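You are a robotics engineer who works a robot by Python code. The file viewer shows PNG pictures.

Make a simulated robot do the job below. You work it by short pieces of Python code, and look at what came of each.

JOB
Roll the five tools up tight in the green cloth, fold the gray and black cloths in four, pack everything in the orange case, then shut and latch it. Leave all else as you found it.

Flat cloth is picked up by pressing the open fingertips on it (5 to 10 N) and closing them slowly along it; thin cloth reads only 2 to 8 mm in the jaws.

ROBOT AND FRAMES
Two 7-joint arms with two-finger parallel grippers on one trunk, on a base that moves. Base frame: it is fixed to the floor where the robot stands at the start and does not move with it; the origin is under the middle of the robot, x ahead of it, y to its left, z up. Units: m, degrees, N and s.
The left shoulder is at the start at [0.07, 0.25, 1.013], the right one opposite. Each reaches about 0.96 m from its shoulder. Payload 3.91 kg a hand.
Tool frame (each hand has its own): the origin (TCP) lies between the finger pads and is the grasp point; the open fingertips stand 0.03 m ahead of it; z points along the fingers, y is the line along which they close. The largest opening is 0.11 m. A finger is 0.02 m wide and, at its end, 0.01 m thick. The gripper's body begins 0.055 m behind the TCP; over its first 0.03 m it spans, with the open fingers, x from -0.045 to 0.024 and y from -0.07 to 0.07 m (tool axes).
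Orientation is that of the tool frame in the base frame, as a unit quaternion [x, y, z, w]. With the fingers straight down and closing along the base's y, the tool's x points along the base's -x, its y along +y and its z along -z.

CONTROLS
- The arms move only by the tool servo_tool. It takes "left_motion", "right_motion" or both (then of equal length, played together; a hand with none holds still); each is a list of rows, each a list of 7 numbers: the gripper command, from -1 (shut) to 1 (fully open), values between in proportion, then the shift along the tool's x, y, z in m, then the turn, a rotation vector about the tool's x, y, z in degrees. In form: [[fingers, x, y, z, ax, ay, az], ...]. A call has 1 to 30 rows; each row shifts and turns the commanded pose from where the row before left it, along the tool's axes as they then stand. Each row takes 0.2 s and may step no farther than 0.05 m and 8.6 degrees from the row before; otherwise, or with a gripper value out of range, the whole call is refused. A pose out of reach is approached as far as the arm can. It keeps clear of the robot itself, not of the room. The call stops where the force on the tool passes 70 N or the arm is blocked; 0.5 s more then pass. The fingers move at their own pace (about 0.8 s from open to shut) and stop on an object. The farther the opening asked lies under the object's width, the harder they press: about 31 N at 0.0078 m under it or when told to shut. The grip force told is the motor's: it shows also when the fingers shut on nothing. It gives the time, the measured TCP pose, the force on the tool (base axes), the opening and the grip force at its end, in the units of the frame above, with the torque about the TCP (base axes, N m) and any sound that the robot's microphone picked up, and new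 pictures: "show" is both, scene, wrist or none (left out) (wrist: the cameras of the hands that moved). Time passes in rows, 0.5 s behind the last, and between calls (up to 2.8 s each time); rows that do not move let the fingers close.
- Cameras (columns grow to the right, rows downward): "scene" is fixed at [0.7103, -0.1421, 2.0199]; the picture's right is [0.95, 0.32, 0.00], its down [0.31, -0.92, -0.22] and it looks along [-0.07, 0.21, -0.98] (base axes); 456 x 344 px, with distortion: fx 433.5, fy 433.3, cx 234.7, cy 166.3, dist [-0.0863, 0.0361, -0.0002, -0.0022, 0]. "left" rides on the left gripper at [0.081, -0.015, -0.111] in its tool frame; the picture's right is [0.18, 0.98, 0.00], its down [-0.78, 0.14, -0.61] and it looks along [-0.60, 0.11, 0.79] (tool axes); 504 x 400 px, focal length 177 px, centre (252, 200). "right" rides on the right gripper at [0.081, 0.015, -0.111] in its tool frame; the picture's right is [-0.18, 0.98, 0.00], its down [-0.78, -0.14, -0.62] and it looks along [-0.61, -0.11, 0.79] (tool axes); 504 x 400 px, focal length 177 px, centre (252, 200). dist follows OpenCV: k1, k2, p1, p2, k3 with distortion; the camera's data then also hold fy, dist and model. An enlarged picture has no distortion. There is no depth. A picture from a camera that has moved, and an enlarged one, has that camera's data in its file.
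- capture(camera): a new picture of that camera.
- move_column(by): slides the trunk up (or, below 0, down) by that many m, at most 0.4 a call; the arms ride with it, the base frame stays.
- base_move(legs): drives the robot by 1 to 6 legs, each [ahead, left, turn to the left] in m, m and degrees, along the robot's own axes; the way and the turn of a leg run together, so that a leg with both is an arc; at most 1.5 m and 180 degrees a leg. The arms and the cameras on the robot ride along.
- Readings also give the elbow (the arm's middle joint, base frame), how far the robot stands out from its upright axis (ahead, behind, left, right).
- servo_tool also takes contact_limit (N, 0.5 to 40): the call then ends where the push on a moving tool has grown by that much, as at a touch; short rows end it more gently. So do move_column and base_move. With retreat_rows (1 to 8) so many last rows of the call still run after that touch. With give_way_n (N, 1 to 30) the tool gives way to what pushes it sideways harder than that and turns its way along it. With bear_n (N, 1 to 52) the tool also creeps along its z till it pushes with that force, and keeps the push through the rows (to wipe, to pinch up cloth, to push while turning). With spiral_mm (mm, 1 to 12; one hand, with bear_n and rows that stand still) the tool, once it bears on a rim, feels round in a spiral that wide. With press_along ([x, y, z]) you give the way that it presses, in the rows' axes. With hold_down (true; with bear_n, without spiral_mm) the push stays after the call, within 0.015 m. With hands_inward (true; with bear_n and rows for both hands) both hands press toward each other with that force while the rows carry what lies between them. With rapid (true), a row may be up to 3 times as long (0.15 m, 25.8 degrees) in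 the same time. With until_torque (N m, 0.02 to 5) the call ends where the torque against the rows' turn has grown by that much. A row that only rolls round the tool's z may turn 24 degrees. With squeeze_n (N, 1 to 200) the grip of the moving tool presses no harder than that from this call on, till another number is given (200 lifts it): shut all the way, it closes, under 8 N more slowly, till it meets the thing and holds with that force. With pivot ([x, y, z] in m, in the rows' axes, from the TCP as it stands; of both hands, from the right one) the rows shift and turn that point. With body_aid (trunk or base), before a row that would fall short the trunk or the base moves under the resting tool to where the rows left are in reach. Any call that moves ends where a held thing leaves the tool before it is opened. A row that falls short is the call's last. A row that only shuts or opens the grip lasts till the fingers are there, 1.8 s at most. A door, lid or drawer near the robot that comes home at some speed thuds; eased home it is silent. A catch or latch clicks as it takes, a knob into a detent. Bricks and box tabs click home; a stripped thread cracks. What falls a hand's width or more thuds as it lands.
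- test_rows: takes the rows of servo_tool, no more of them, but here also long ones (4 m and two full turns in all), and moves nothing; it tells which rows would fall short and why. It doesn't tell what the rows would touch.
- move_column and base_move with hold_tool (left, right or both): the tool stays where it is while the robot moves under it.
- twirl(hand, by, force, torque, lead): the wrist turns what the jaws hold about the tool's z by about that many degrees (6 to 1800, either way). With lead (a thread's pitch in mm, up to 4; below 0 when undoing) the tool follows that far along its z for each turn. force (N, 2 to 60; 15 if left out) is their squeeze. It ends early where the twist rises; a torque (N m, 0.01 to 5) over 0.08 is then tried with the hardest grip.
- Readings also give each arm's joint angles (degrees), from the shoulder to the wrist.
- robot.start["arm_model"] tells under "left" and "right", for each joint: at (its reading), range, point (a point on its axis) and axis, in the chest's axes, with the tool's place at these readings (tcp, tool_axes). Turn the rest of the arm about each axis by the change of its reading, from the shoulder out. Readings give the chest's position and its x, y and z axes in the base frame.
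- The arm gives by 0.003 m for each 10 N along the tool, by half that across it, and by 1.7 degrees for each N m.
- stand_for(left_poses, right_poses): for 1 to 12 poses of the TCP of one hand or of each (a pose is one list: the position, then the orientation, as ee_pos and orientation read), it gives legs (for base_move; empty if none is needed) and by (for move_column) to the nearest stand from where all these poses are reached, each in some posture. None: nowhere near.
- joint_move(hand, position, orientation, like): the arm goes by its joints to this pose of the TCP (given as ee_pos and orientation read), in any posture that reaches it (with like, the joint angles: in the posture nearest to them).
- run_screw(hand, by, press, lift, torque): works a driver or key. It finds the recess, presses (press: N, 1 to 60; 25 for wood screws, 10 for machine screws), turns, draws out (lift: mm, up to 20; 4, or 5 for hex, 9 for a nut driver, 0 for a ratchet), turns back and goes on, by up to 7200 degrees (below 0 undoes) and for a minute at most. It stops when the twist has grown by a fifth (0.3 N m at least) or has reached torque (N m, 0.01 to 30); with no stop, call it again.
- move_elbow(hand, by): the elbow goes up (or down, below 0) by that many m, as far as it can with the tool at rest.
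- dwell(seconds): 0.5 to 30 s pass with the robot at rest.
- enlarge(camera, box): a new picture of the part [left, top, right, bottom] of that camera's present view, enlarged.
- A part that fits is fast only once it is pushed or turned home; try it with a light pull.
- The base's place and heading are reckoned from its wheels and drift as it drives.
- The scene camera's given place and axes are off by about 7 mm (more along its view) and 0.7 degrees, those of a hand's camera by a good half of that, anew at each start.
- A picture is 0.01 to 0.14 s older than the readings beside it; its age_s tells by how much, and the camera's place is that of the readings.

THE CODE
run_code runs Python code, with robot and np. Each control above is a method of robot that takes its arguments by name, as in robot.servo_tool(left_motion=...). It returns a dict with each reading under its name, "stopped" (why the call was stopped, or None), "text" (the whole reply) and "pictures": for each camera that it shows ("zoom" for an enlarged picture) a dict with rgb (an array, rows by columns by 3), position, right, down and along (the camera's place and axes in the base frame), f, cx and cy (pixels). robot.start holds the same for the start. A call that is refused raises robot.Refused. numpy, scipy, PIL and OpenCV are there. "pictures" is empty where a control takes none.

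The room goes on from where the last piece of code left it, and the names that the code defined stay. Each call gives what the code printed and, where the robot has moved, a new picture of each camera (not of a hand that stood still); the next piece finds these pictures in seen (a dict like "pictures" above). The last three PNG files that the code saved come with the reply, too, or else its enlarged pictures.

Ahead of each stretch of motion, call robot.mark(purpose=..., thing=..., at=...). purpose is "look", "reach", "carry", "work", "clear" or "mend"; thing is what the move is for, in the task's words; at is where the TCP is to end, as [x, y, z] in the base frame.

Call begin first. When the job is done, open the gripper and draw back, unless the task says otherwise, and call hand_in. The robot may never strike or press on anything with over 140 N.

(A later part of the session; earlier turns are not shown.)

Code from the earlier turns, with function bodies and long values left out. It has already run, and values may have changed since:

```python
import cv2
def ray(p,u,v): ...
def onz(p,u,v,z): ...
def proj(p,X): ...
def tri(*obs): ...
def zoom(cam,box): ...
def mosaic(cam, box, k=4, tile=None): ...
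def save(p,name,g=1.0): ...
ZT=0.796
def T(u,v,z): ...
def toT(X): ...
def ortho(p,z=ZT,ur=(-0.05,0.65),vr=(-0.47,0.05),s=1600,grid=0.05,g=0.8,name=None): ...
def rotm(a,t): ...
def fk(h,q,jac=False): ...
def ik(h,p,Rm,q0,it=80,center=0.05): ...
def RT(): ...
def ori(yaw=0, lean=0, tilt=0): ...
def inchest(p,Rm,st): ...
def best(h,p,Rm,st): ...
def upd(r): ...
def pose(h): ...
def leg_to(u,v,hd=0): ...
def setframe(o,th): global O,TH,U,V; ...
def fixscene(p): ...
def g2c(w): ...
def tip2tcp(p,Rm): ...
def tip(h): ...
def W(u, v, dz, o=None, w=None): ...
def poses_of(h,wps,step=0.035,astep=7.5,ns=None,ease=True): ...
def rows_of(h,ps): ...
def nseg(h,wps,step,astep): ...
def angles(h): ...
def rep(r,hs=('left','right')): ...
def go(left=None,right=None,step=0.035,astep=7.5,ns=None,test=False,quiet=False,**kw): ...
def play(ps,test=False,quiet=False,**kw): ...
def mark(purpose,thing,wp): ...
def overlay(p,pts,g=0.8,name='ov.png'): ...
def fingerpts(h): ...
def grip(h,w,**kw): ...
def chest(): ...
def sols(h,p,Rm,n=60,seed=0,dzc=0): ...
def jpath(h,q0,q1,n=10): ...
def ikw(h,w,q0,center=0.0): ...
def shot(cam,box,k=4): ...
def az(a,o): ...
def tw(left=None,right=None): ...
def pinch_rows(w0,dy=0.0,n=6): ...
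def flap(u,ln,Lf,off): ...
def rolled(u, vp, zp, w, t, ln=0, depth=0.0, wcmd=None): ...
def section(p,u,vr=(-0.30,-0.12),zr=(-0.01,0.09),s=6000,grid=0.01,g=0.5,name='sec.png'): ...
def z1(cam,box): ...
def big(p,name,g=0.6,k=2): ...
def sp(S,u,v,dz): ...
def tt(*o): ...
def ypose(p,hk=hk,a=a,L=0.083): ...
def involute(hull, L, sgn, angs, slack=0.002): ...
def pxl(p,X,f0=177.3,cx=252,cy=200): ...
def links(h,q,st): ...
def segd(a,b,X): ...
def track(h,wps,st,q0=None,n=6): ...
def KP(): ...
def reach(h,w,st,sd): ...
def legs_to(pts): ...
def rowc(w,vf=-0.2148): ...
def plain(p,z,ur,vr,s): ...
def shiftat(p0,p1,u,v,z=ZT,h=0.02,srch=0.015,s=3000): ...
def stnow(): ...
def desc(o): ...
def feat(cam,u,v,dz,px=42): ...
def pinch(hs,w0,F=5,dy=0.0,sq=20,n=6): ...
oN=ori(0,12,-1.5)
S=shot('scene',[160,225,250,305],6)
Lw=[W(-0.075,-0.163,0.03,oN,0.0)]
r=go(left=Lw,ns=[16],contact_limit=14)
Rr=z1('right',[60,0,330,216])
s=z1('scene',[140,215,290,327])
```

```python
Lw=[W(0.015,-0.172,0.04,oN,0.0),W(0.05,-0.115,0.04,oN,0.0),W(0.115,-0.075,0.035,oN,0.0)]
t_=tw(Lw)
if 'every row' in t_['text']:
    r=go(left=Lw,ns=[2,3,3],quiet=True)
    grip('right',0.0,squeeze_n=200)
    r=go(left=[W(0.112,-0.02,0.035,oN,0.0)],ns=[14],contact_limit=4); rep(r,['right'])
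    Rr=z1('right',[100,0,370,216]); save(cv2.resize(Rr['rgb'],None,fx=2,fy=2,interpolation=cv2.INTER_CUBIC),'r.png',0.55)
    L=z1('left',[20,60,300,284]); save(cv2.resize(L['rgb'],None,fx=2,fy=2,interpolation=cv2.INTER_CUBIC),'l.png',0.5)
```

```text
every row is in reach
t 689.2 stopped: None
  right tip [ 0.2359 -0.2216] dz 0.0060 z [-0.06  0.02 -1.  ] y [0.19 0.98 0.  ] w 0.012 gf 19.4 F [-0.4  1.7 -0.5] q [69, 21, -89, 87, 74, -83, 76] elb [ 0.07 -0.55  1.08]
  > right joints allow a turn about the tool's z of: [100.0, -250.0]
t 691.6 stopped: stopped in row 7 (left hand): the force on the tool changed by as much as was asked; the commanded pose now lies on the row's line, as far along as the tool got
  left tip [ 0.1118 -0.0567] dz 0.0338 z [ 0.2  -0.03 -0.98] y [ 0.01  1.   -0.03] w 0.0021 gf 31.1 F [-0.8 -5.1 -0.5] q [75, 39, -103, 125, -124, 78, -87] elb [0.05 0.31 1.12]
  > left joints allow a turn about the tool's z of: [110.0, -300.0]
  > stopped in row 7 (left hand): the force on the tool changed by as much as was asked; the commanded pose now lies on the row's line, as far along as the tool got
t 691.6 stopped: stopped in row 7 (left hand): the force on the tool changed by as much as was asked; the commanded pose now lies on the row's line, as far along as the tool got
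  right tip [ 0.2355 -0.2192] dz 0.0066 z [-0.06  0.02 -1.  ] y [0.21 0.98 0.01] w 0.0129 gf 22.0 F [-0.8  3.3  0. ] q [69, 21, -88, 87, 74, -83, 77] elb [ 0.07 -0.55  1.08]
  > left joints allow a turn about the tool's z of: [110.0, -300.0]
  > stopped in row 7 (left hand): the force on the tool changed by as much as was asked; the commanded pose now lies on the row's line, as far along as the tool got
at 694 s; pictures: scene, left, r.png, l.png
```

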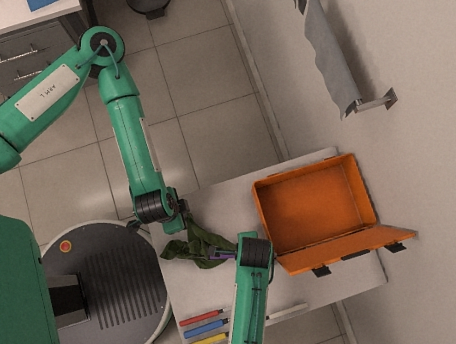

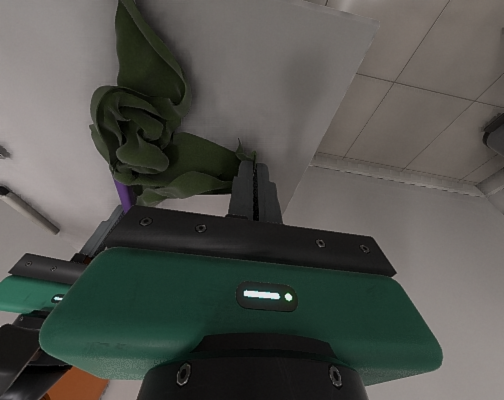

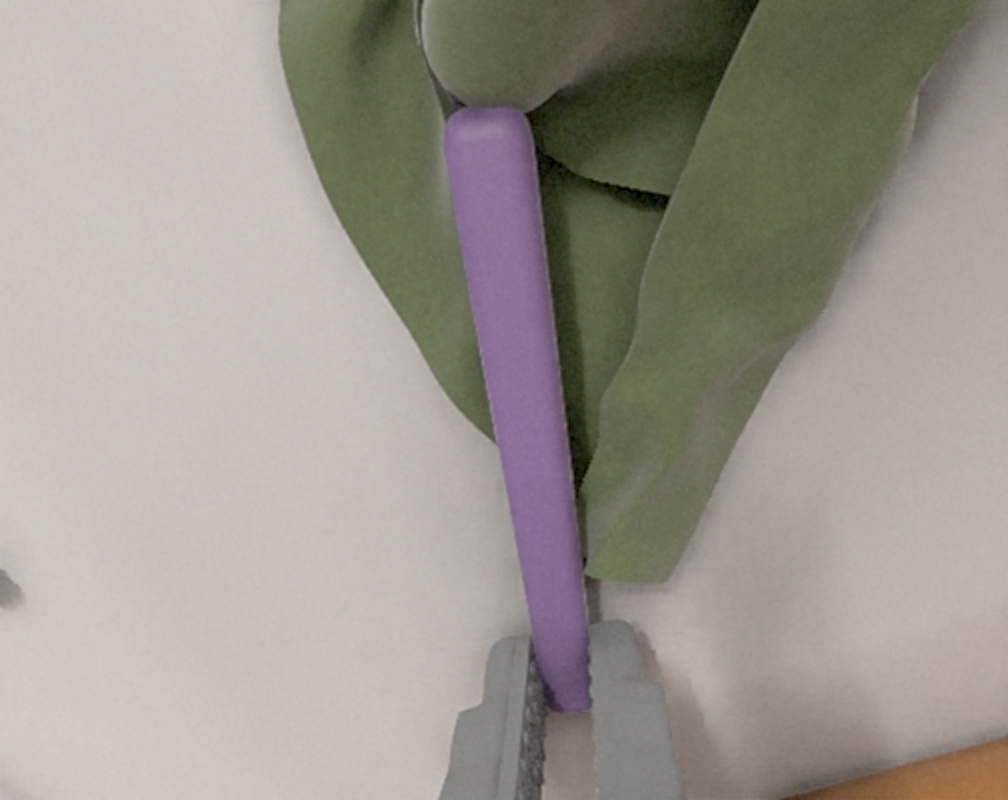

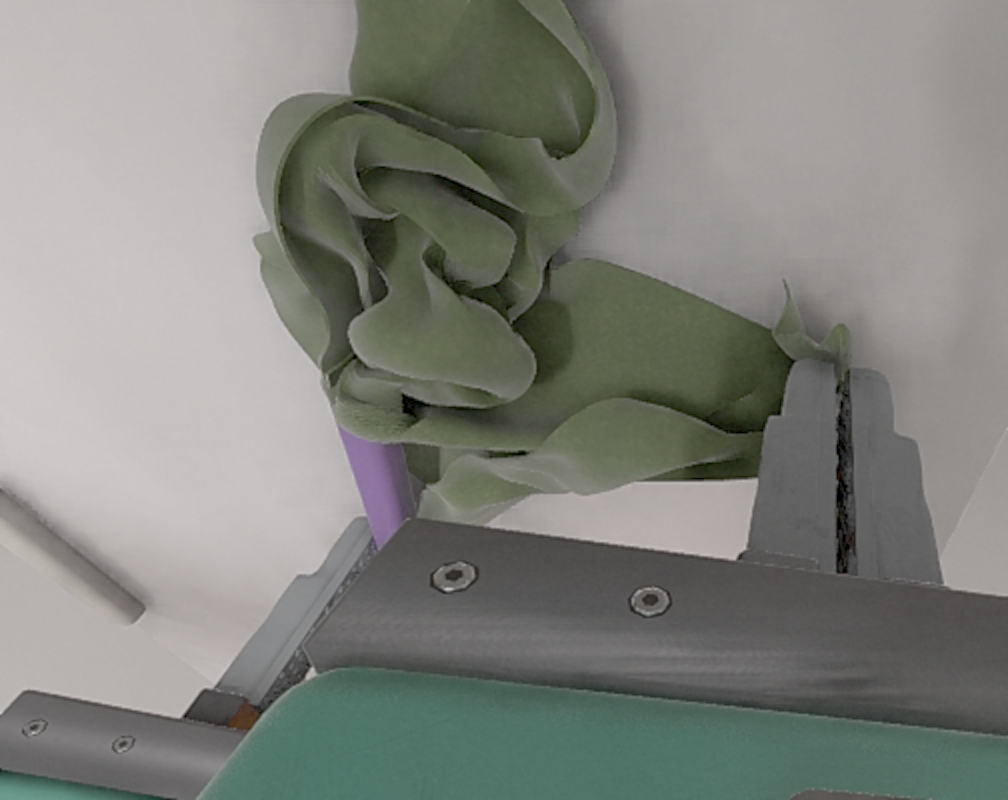

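```python
oPr=ori(-12,0,0)
Lw=[W(0.10,-0.075,0.035,oN,0.0),W(0.045,-0.115,0.035,oN,0.0),W(0.01,-0.17,0.028,oN,0.0)]
Rw=[W(0.238,-0.222,0.008,oPr,0.0),W(0.240,-0.2225,0.008,oPr,0.0),W(0.243,-0.223,0.008,oPr,0.0)]
r=go(left=Lw,right=Rw,ns=[1,2,3],squeeze_n=200)
r=go(left=[W(-0.09,-0.15,0.025,oN,0.0)],ns=[14],contact_limit=36); rep(r,['right'])
s=z1('scene',[140,215,290,327]); ortho(s,z=ZT+0.012,ur=(-0.1,0.32),vr=(-0.36,-0.12),s=2800,grid=0.02,g=0.5,name='s.png')
```

```text
t 699.6 stopped: None
  left tip [ 0.011 -0.171] dz 0.0275 z [ 0.21 -0.02 -0.98] y [-0.    1.   -0.02] w 0.0018 gf 30.6 F [ 2.3 -0.6 -0.4] q [69, 18, -104, 127, -129, 91, -66] elb [0.09 0.18 1.07]
  right tip [ 0.2426 -0.2241] dz 0.0073 z [-0.01 -0.   -1.  ] y [ 0.19  0.98 -0.  ] w 0.012 gf 19.4 F [-3.8  0.7 -0.2] q [70, 21, -89, 88, 71, -83, 78] elb [ 0.08 -0.55  1.08]
  > left joints allow a turn about the tool's z of: [140.0, -260.0]
  > right joints allow a turn about the tool's z of: [100.0, -250.0]
t 705.3 stopped: None
  left tip [-0.091  -0.1495] dz 0.0239 z [ 0.21 -0.02 -0.98] y [-0.01  1.   -0.03] w 0.0018 gf 30.9 F [-0.8 -0.3 -0.3] q [63, 14, -110, 138, -137, 100, -51] elb [0.08 0.15 1.03]
  > left joints allow a turn about the tool's z of: [160.0, -240.0]
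t 705.3 stopped: None
  right tip [ 0.2431 -0.2245] dz 0.0077 z [-0.   -0.01 -1.  ] y [ 0.2   0.98 -0.01] w 0.012 gf 19.3 F [-0.7  0.4 -0.3] q [70, 21, -89, 88, 71, -83, 78] elb [ 0.08 -0.55  1.08]
  > left joints allow a turn about the tool's z of: [160.0, -240.0]
at 705 s; pictures: scene, right, left, s.png
```

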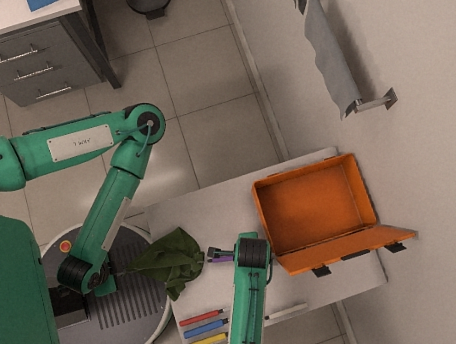

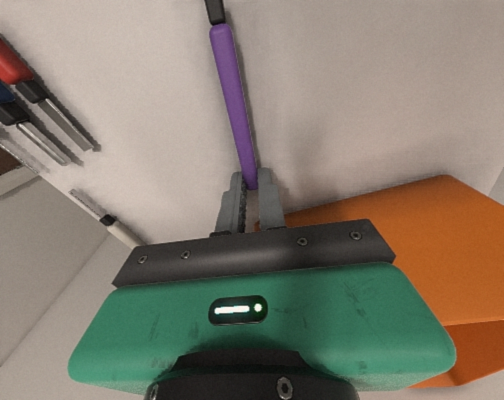

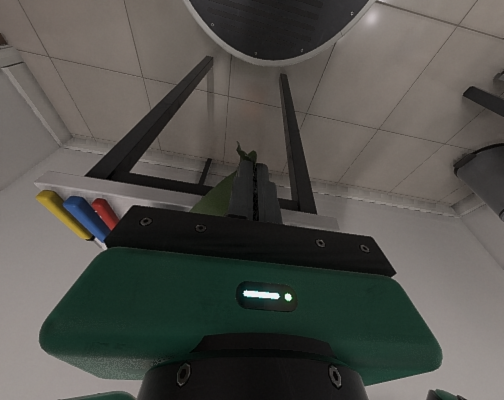

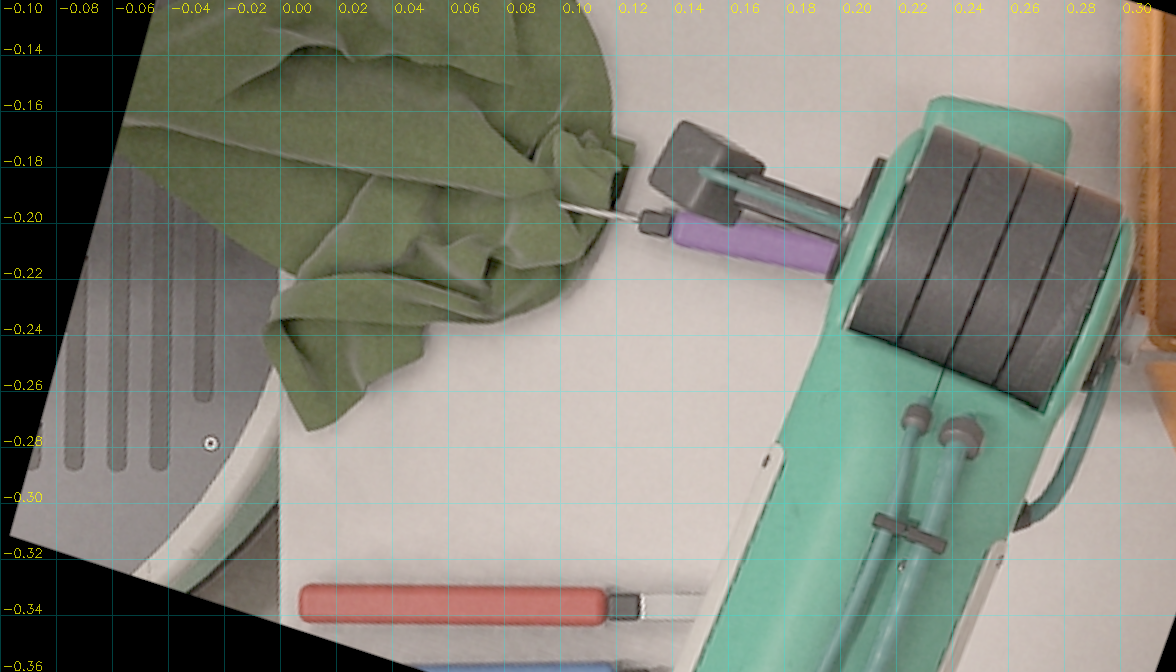

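```python
Rw=[W(0.252,-0.232,0.012,ori(-14,0,0),0.0),W(0.24,-0.285,0.018,ori(-30,0,0),0.0)]
mark('mend','purple tool',W(0.345,-0.367,0.004,ori(0,14,0)))
r=go(right=Rw,ns=[3,5],contact_limit=8)
s=z1('scene',[140,190,290,327]); ortho(s,z=ZT+0.012,ur=(-0.1,0.32),vr=(-0.36,-0.06),s=2600,grid=0.02,g=0.5,name='s.png')
```

```text
t 708.6 stopped: None
  right tip [ 0.2397 -0.2853] dz 0.0181 z [ 0.  0. -1.] y [0.5  0.87 0.  ] w 0.012 gf 19.3 F [-0.3 -0.1 -0.6] q [69, 30, -87, 93, 71, -83, 93] elb [ 0.05 -0.6   1.08]
  > right joints allow a turn about the tool's z of: [80.0, -260.0]
at 709 s; pictures: scene, right, s.png
```

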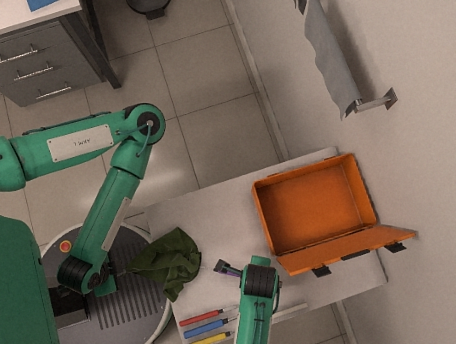

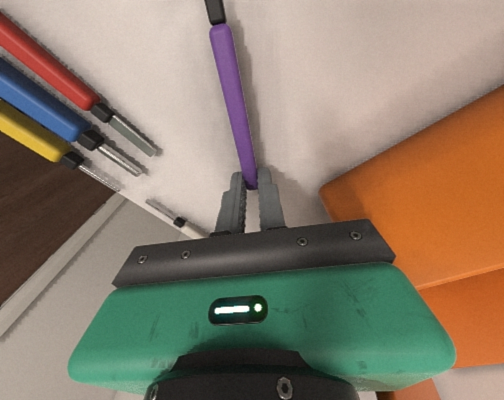

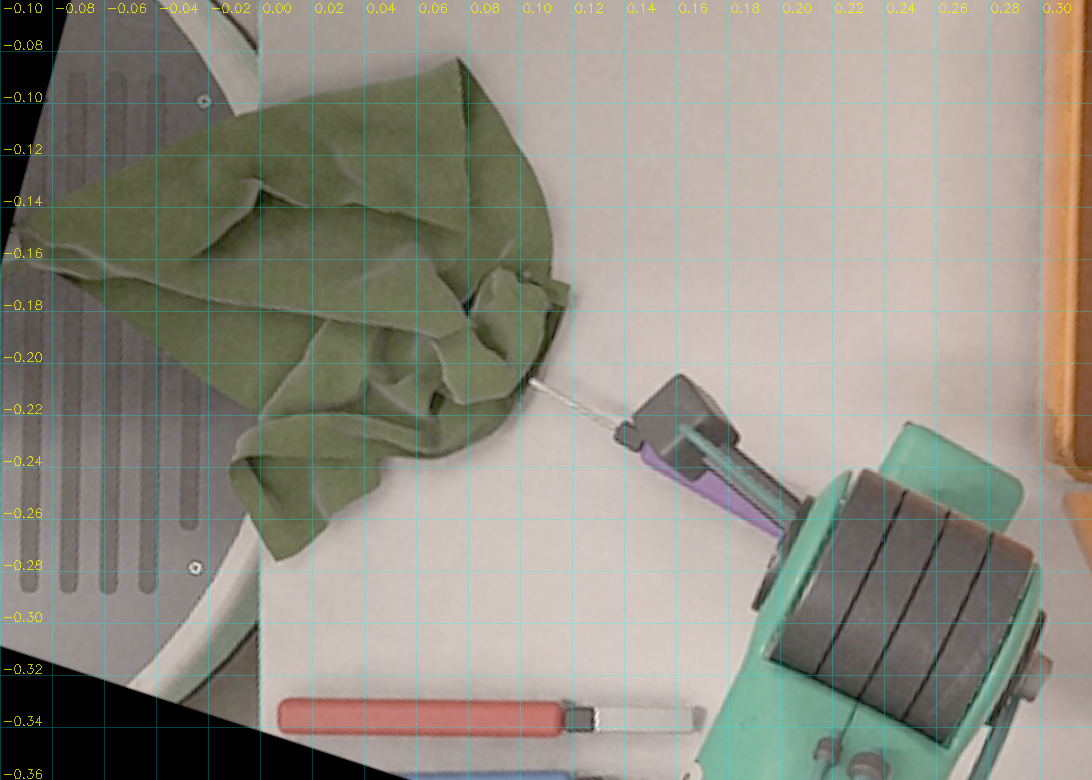

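```python
Rw=[W(0.235,-0.345,0.022,ori(-42,0,0),0.0),W(0.31,-0.364,0.02,ori(-34,5,0),0.0),W(0.343,-0.366,0.012,ori(-14,10,0),0.0),W(0.347,-0.367,0.0045,ori(0,12,0),0.0)]
Lw=[W(-0.06,-0.145,0.11,oN,0.0),W(0.0,-0.14,0.22,ori(0,16,0),0.0),W(0.05,-0.14,0.33,ori(0,22,0),0.0),W(0.08,-0.14,0.42,ori(0,28,0),0.0)]
t_=tw(Lw,Rw); print(track('left',Lw,stnow()))
if 'every row' in t_['text']:
    r=go(left=Lw,right=Rw,ns=[4,4,4,4])
    Rr=z1('right',[60,0,330,216]); save(cv2.resize(Rr['rgb'],None,fx=2,fy=2,interpolation=cv2.INTER_CUBIC),'r.png',0.55)
    L=z1('left',[150,80,350,240]); save(cv2.resize(L['rgb'],None,fx=2,fy=2,interpolation=cv2.INTER_CUBIC),'l.png',0.5)
```

```text
left hand would fall short: row 1, 2, 3, 4 (row 1: the arm would meet the robot's body; short by 0.054 m and 0.0 degrees; another posture of the arm reaches the last pose; with body_aid the robot looks for a place from which the rows are in reach)
[([91, 11, -111, 142, -116, 84, -44], np.float64(0.0), [0.13, 0.13, 1.21], [-0.11, -0.14, 1.12], np.float64(0.404)), ([109, 17, -102, 140, -96, 81, -56], np.float64(0.0), [0.1, 0.17, 1.34], [-0.06, -0.14, 1.23], np.float64(0.406)), ([121, 23, -94, 133, -84, 85, -69], np.float64(0.0), [0.06, 0.21, 1.4], [-0.03, -0.14, 1.33], np.float64(0.424)), ([128, 25, -89, 127, -80, 89, -77], np.float64(0.0), [0.03, 0.23, 1.44], [-0.02, -0.14, 1.41], np.float64(0.464))]
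at 709 s; pictures: scene
```

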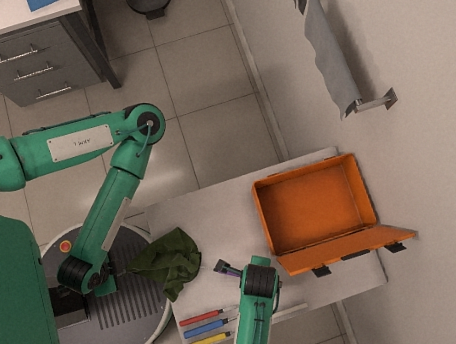

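```python
Lw=[W(0.0,-0.145,0.07,ori(0,8,0),0.0),W(0.07,-0.14,0.18,ori(0,10,0),0.0),W(0.10,-0.14,0.31,ori(0,16,0),0.0),W(0.12,-0.14,0.42,ori(0,22,0),0.0)]
t_=tw(Lw,Rw)
if 'every row' in t_['text']:
    r=go(left=Lw,right=Rw,ns=[4,4,4,4])
    Rr=z1('right',[60,0,330,216]); save(cv2.resize(Rr['rgb'],None,fx=2,fy=2,interpolation=cv2.INTER_CUBIC),'r.png',0.55)
    L=z1('left',[150,80,350,240]); save(cv2.resize(L['rgb'],None,fx=2,fy=2,interpolation=cv2.INTER_CUBIC),'l.png',0.5)
```

```text
every row is in reach
t 712.3 stopped: None
  left tip [ 0.1196 -0.1391] dz 0.4202 z [ 0.37 -0.   -0.93] y [-0.  1. -0.] w 0.0018 gf 30.8 F [-1.3 -0.4 -0.2] q [115, 25, -80, 119, -82, 99, -84] elb [0.07 0.23 1.37]
  right tip [ 0.3462 -0.3671] dz 0.0046 z [ 0.2  -0.   -0.98] y [ 0.01  1.   -0.  ] w 0.012 gf 19.5 F [-1.   0.2  1.7] q [71, 33, -90, 82, 66, -70, 52] elb [ 0.05 -0.62  1.1 ]
  > left joints allow a turn about the tool's z of: [80.0, -260.0]
  > right joints allow a turn about the tool's z of: [170.0, -220.0]
at 715 s; pictures: scene, right, left, r.png, l.png
```

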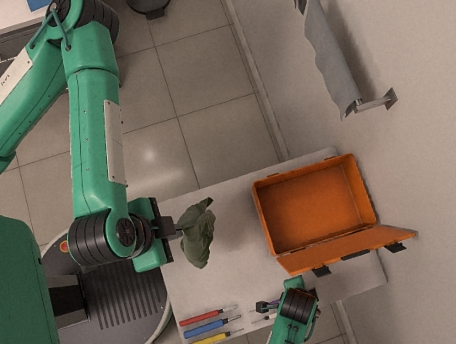

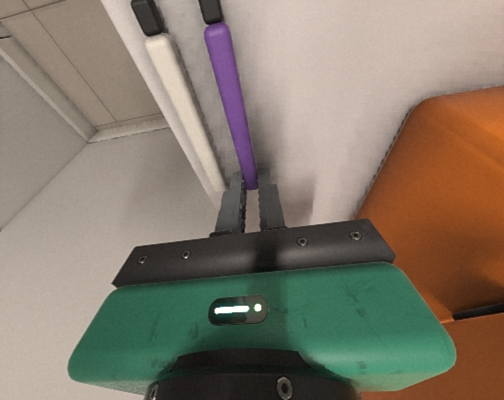

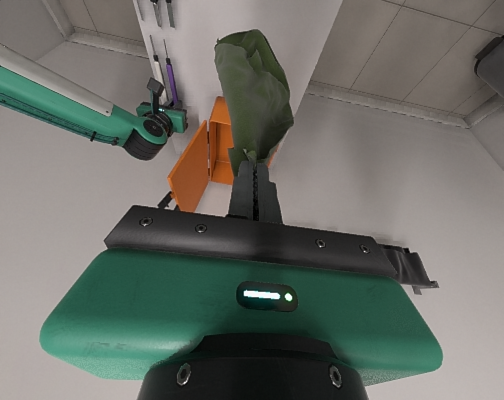

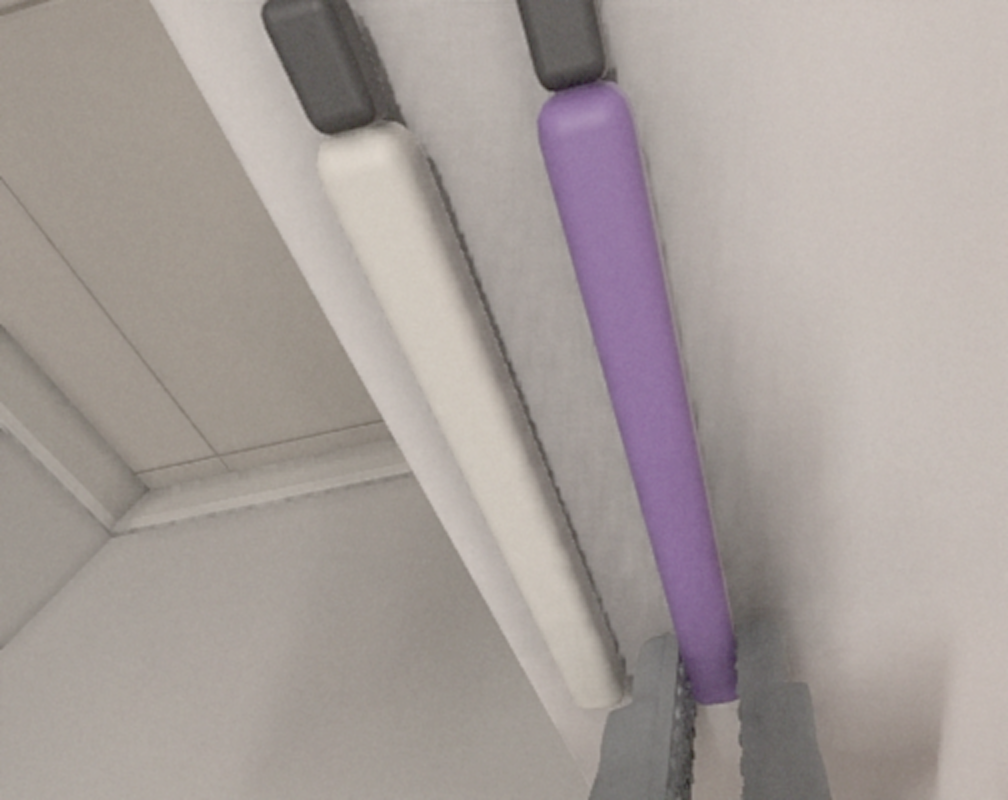

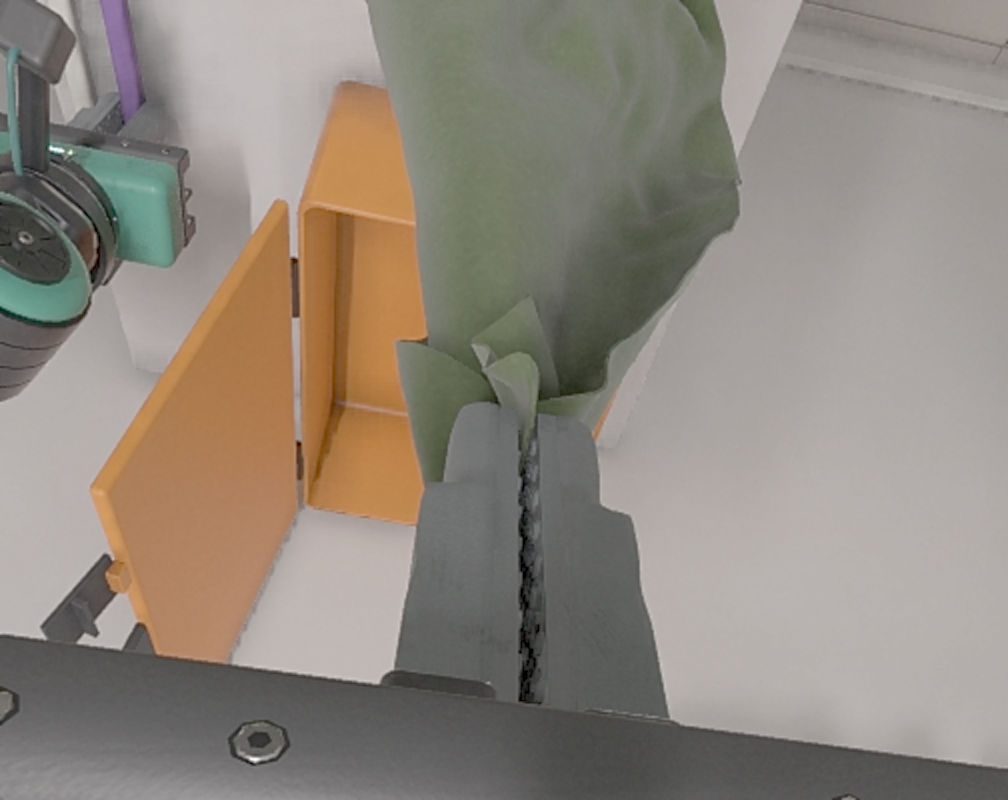

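```python
oS=ori(90,0,50)
Rw=[W(0.346,-0.367,0.0046,ori(0,12,0),0.019),W(0.33,-0.367,0.04,ori(0,12,0),0.02),W(0.22,-0.38,0.09,ori(35,4,15),0.03),W(0.16,-0.36,0.15,oS,0.05)]
t_=tw(None,Rw); print(track('right',Rw,stnow()))
if 'every row' in t_['text']:
    mark('mend','green cloth',Rw[-1])
    r=go(right=Rw,ns=[1,2,6,9])
    Rr=shot('right',[170,40,370,260],4); save(Rr,'r.png',0.55)
    S=shot('scene',[165,185,235,280],6); save(S,'s.png',0.5)
```

```text
every row is in reach
[([65, 32, -80, 81, 60, -75, 49], np.float64(0.0), [0.04, -0.62, 1.07], [0.3, -0.37, 1.02], np.float64(0.096)), ([66, 35, -78, 87, 61, -79, 51], np.float64(0.0), [0.03, -0.64, 1.08], [0.28, -0.37, 1.05], np.float64(0.092)), ([64, 50, -73, 106, 79, -77, 17], np.float64(0.0), [-0.04, -0.72, 1.1], [0.2, -0.44, 1.1], np.float64(0.178)), ([43, 60, -50, 111, 109, -63, -57], np.float64(0.0), [-0.13, -0.76, 1.06], [0.16, -0.53, 1.09], np.float64(0.28))]
t 721.6 stopped: None
  right tip [ 0.1594 -0.3619] dz 0.1478 z [ 0.    0.77 -0.64] y [-1.   -0.01 -0.01] w 0.051 gf 0.1 F [-0.4  0.3 -0.2] q [60, 65, -73, 112, 117, -53, -62] elb [-0.12 -0.78  1.12]
  > right joints allow a turn about the tool's z of: [270.0, -110.0]
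at 722 s; pictures: scene, right, r.png, s.png
```

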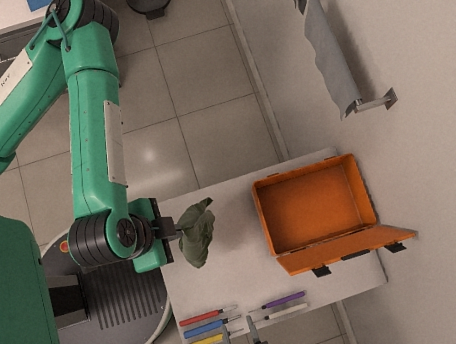

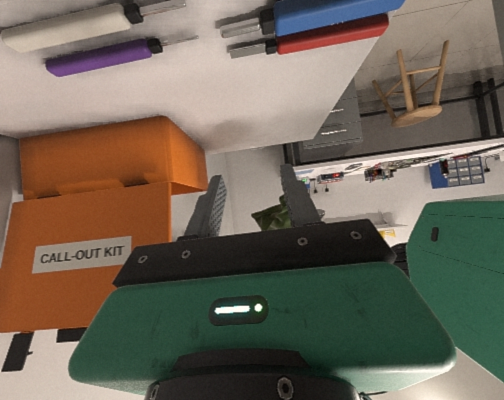

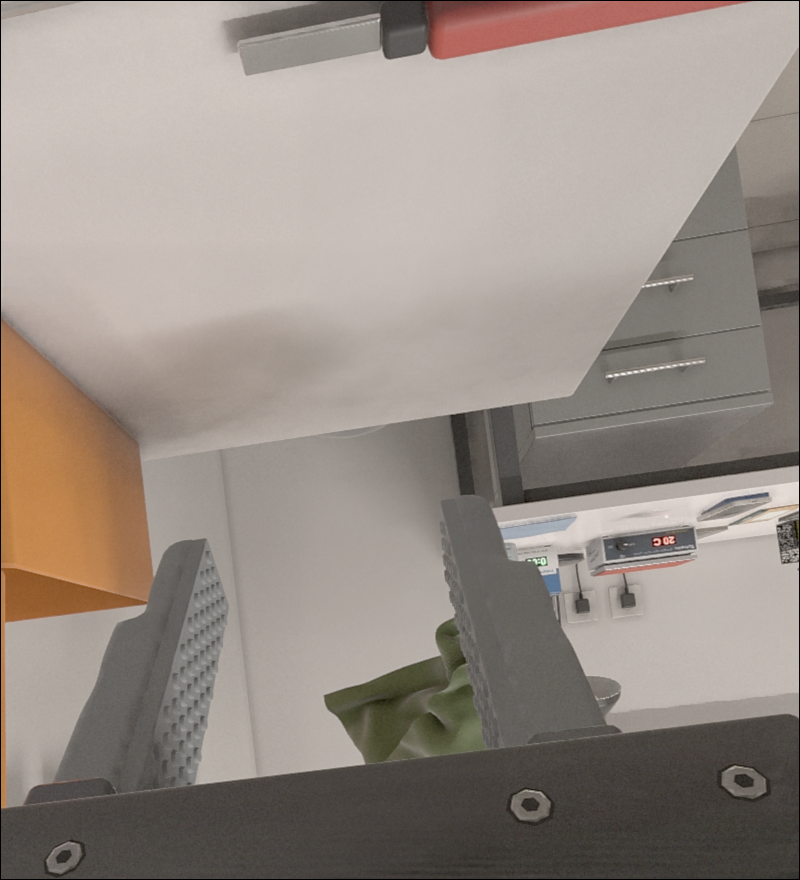

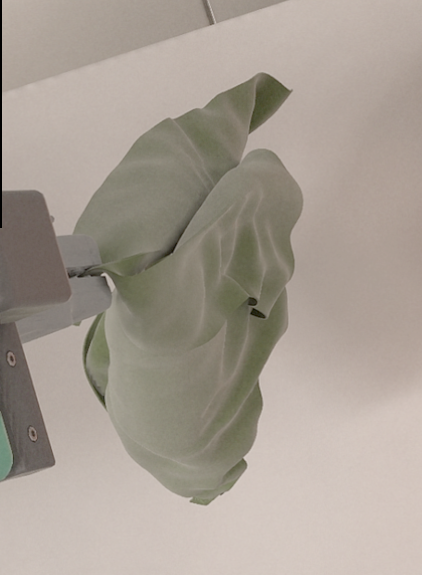

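```python
Lw=[W(0.13,-0.14,0.245,ori(0,12,0),0.0)]
r=go(left=Lw,ns=[7])
r=upd(robot.dwell(seconds=1.0))
Rr=shot('right',[215,95,325,240],6); save(Rr['rgb'][::-1,::-1].copy(),'r.png',0.5)
S=shot('scene',[170,190,240,280],6); save(S,'s.png',0.5)
L=shot('left',[170,0,350,200],4); save(L,'l.png',0.5)
```

```text
t 724.1 stopped: None
  left tip [ 0.1302 -0.1393] dz 0.2451 z [ 0.21 -0.   -0.98] y [0.01 1.   0.  ] w 0.0018 gf 31.0 F [-1.4 -0.5 -0.3] q [98, 26, -91, 121, -94, 90, -84] elb [0.1  0.23 1.27]
  > left joints allow a turn about the tool's z of: [80.0, -260.0]
at 725 s; pictures: scene, left, r.png, s.png, l.png
```

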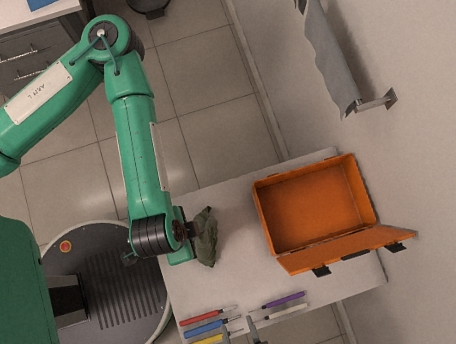

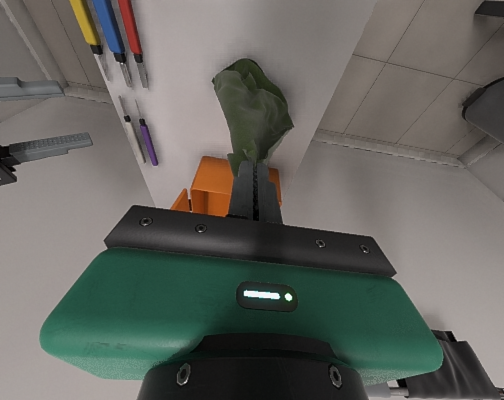

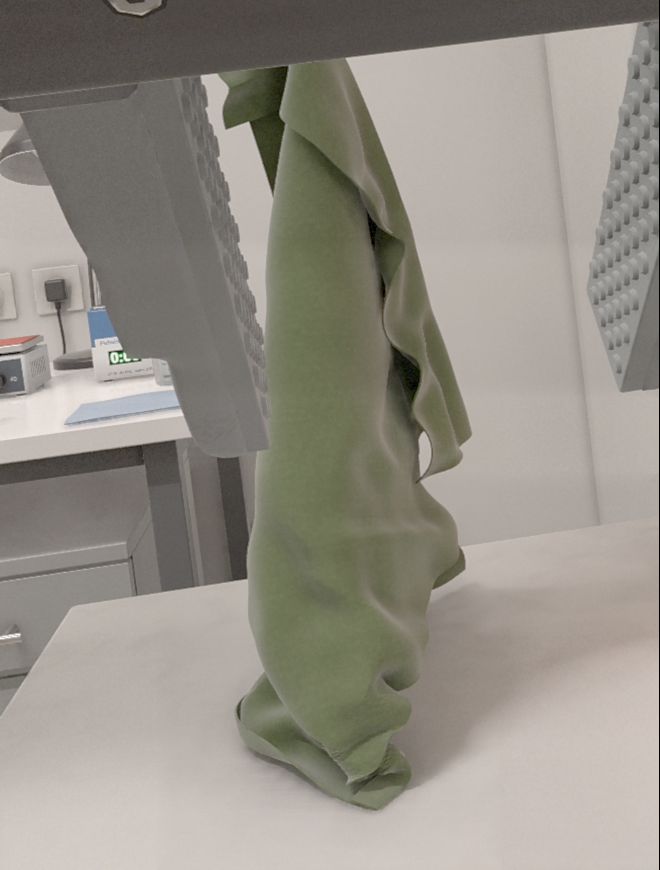

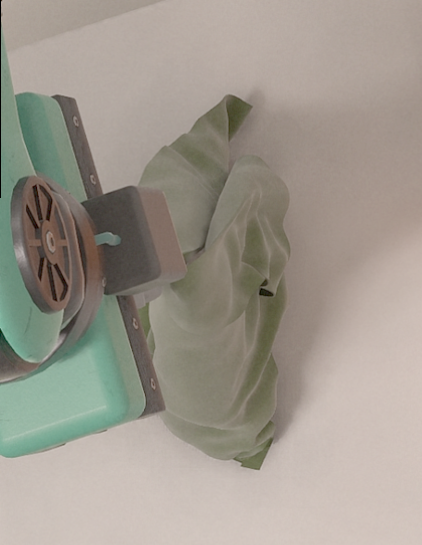

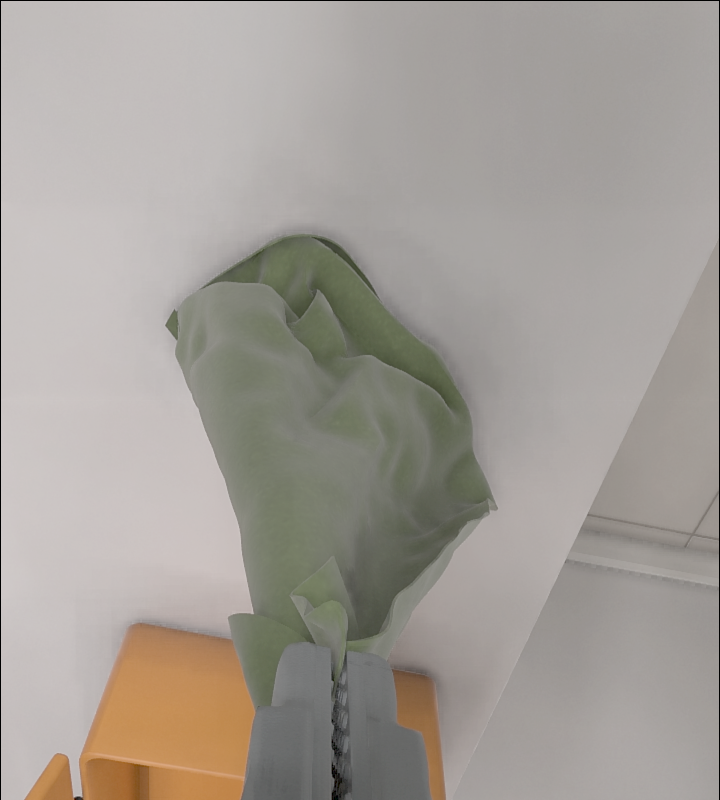

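```python
Lw=[W(0.19,-0.15,0.25,ori(0,14,0),0.0),W(0.16,-0.15,0.20,ori(0,14,0),0.0),W(0.07,-0.15,0.10,ori(0,12,0),0.0),W(-0.03,-0.15,0.03,ori(0,10,0),0.0)]
t_=tw(Lw)
if 'every row' in t_['text']:
    r=go(left=Lw,ns=[3,3,5,5])
    S=shot('scene',[150,185,260,300],6); ortho(S,z=ZT+0.008,ur=(-0.05,0.26),vr=(-0.30,-0.02),s=4000,grid=0.02,g=0.45,name='s.png')
    Rr=shot('right',[200,70,360,190],6); save(Rr['rgb'][::-1,::-1].copy(),'r.png',0.5)
```

```text
every row is in reach
t 729.6 stopped: None
  left tip [-0.0302 -0.1507] dz 0.0296 z [ 0.17 -0.   -0.99] y [-0.  1. -0.] w 0.0018 gf 31.1 F [-1.2 -0.3 -0.1] q [75, 16, -112, 132, -126, 87, -57] elb [0.11 0.17 1.11]
  > left joints allow a turn about the tool's z of: [150.0, -260.0]
at 730 s; pictures: scene, left, s.png, r.png
```

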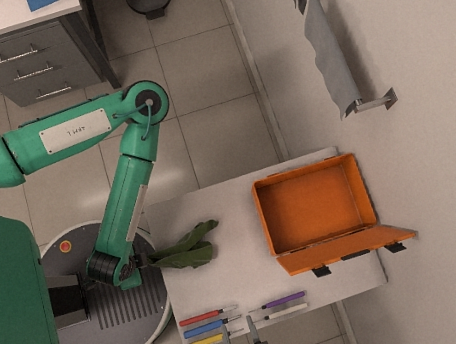

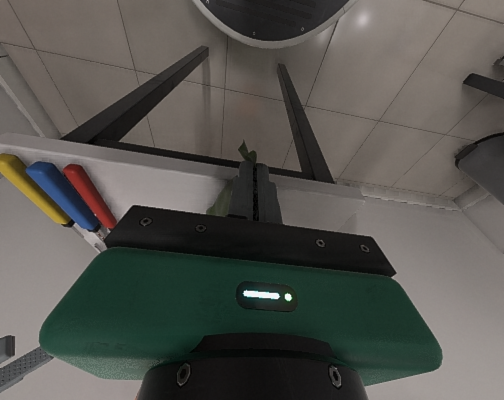

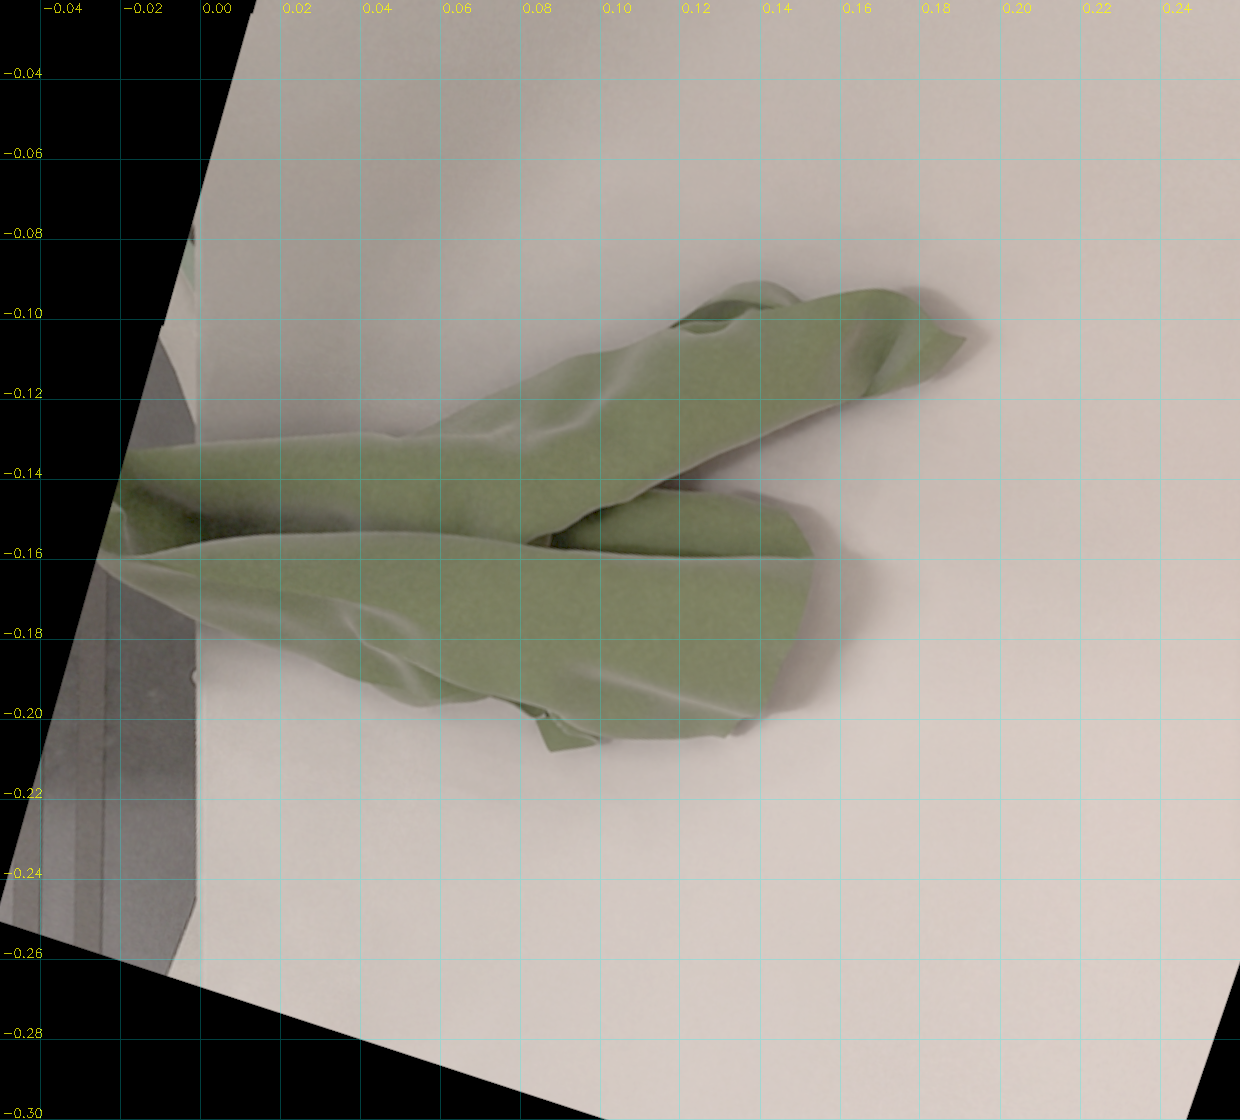

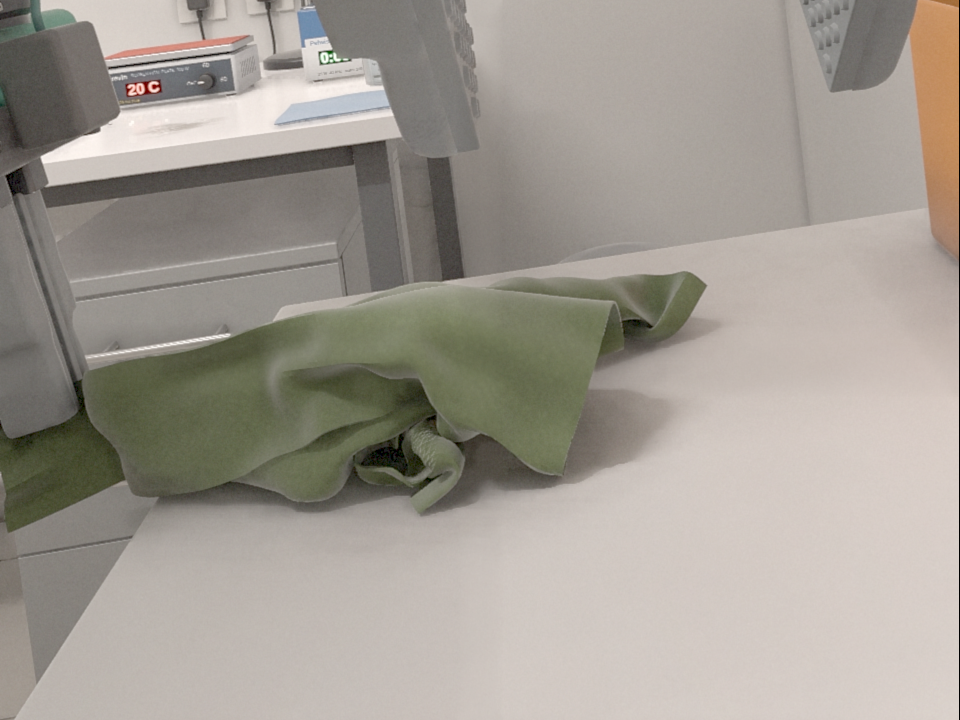

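```python
im=Rr['rgb'][::-1,::-1][330:540,260:580]
save(cv2.resize(im.copy(),None,fx=4,fy=4,interpolation=cv2.INTER_CUBIC),'r.png',0.4)
H_,W_=Rr['rgb'].shape[:2]
f_=lambda x,y:(Rr,W_-1-x,H_-1-y)
print('B',tt(f_(563,474),sp(S,0.1355,-0.2035,0.008)))
print('ridge',tt(f_(615,302),sp(S,0.153,-0.160,0.008)))
print('C',tt(f_(706,286),sp(S,0.1915,-0.105,0.008)))
print('D',tt(f_(419,513),sp(S,0.0875,-0.208,0.008)))
```

```text
B (array([ 0.1345, -0.2034,  0.0034]), [0.0008, 0.0008])
ridge (array([ 0.1557, -0.1617,  0.0368]), [0.0016, 0.0016])
C (array([ 0.1936, -0.1061,  0.0155]), [0.0021, 0.0021])
D (array([ 0.0889, -0.2076,  0.0022]), [0.0019, 0.0019])
at 730 s; pictures: r.png
```

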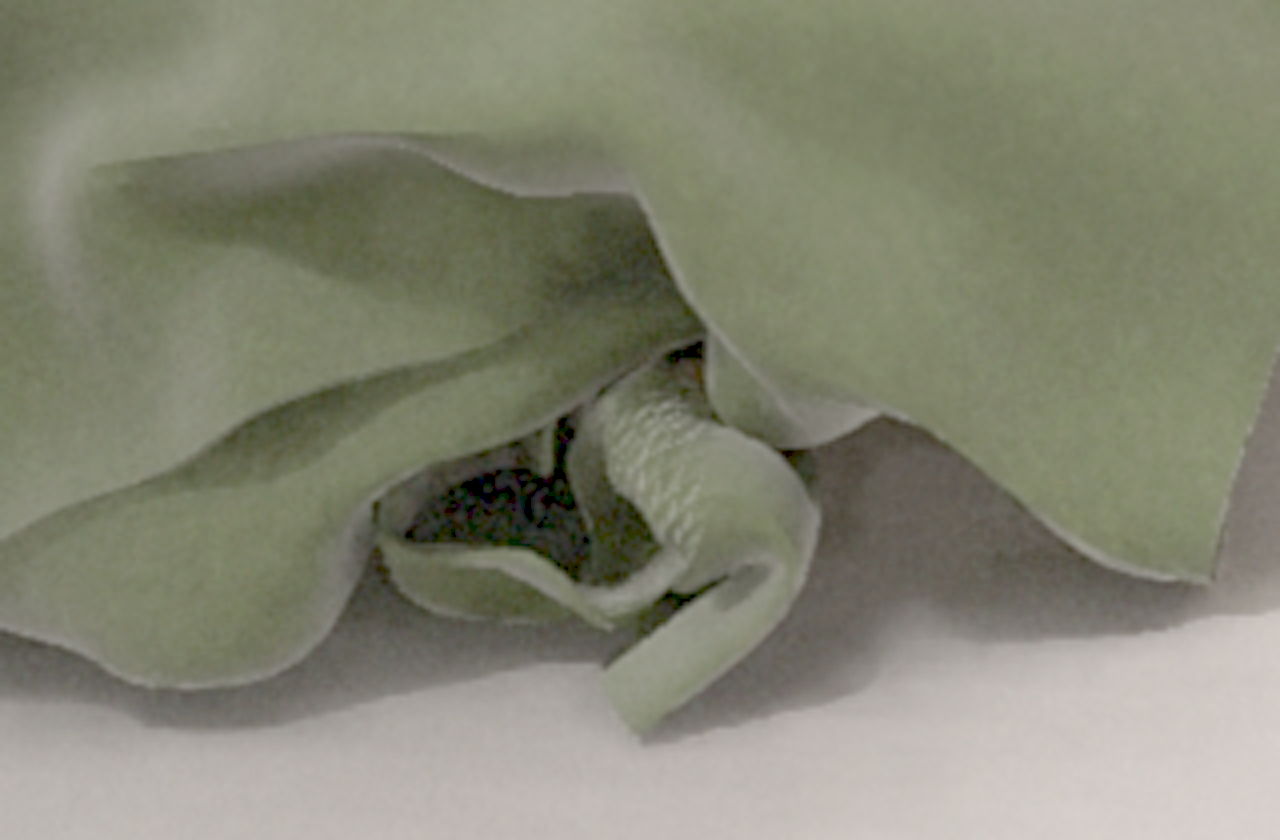

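```python
oC=ori(10,0,0)
Rw=[W(0.19,-0.27,0.13,ori(55,0,28),0.046),W(0.195,-0.16,0.10,ori(22,0,8),0.046),W(0.19,-0.107,0.06,oC,0.046)]
t_=tw(None,Rw); print(track('right',Rw,stnow()))
if 'every row' in t_['text']:
    mark('mend','green cloth',Rw[-1])
    r=go(right=Rw,ns=[6,6,3])
    Rr=shot('right',[150,0,350,190],5); save(Rr,'r.png',0.5)
```

```text
every row is in reach
[([67, 44, -75, 109, 88, -69, 4], np.float64(0.0), [-0.0, -0.69, 1.1], [0.19, -0.37, 1.12], np.float64(0.14)), ([75, 20, -87, 98, 78, -82, 55], np.float64(0.0), [0.09, -0.55, 1.12], [0.2, -0.19, 1.11], np.float64(0.128)), ([75, 8, -92, 89, 75, -86, 70], np.float64(0.0), [0.11, -0.47, 1.11], [0.19, -0.11, 1.08], np.float64(0.147))]
t 733.2 stopped: None
  right tip [ 0.1899 -0.106 ] dz 0.0592 z [-0. -0. -1.] y [-0.17  0.98 -0.  ] w 0.045 gf 0.0 F [-0.5 -0.2  0.1] q [79, 8, -96, 90, 79, -82, 72] elb [ 0.11 -0.46  1.13]
  > right joints allow a turn about the tool's z of: [100.0, -240.0]
at 733 s; pictures: scene, right, r.png
```

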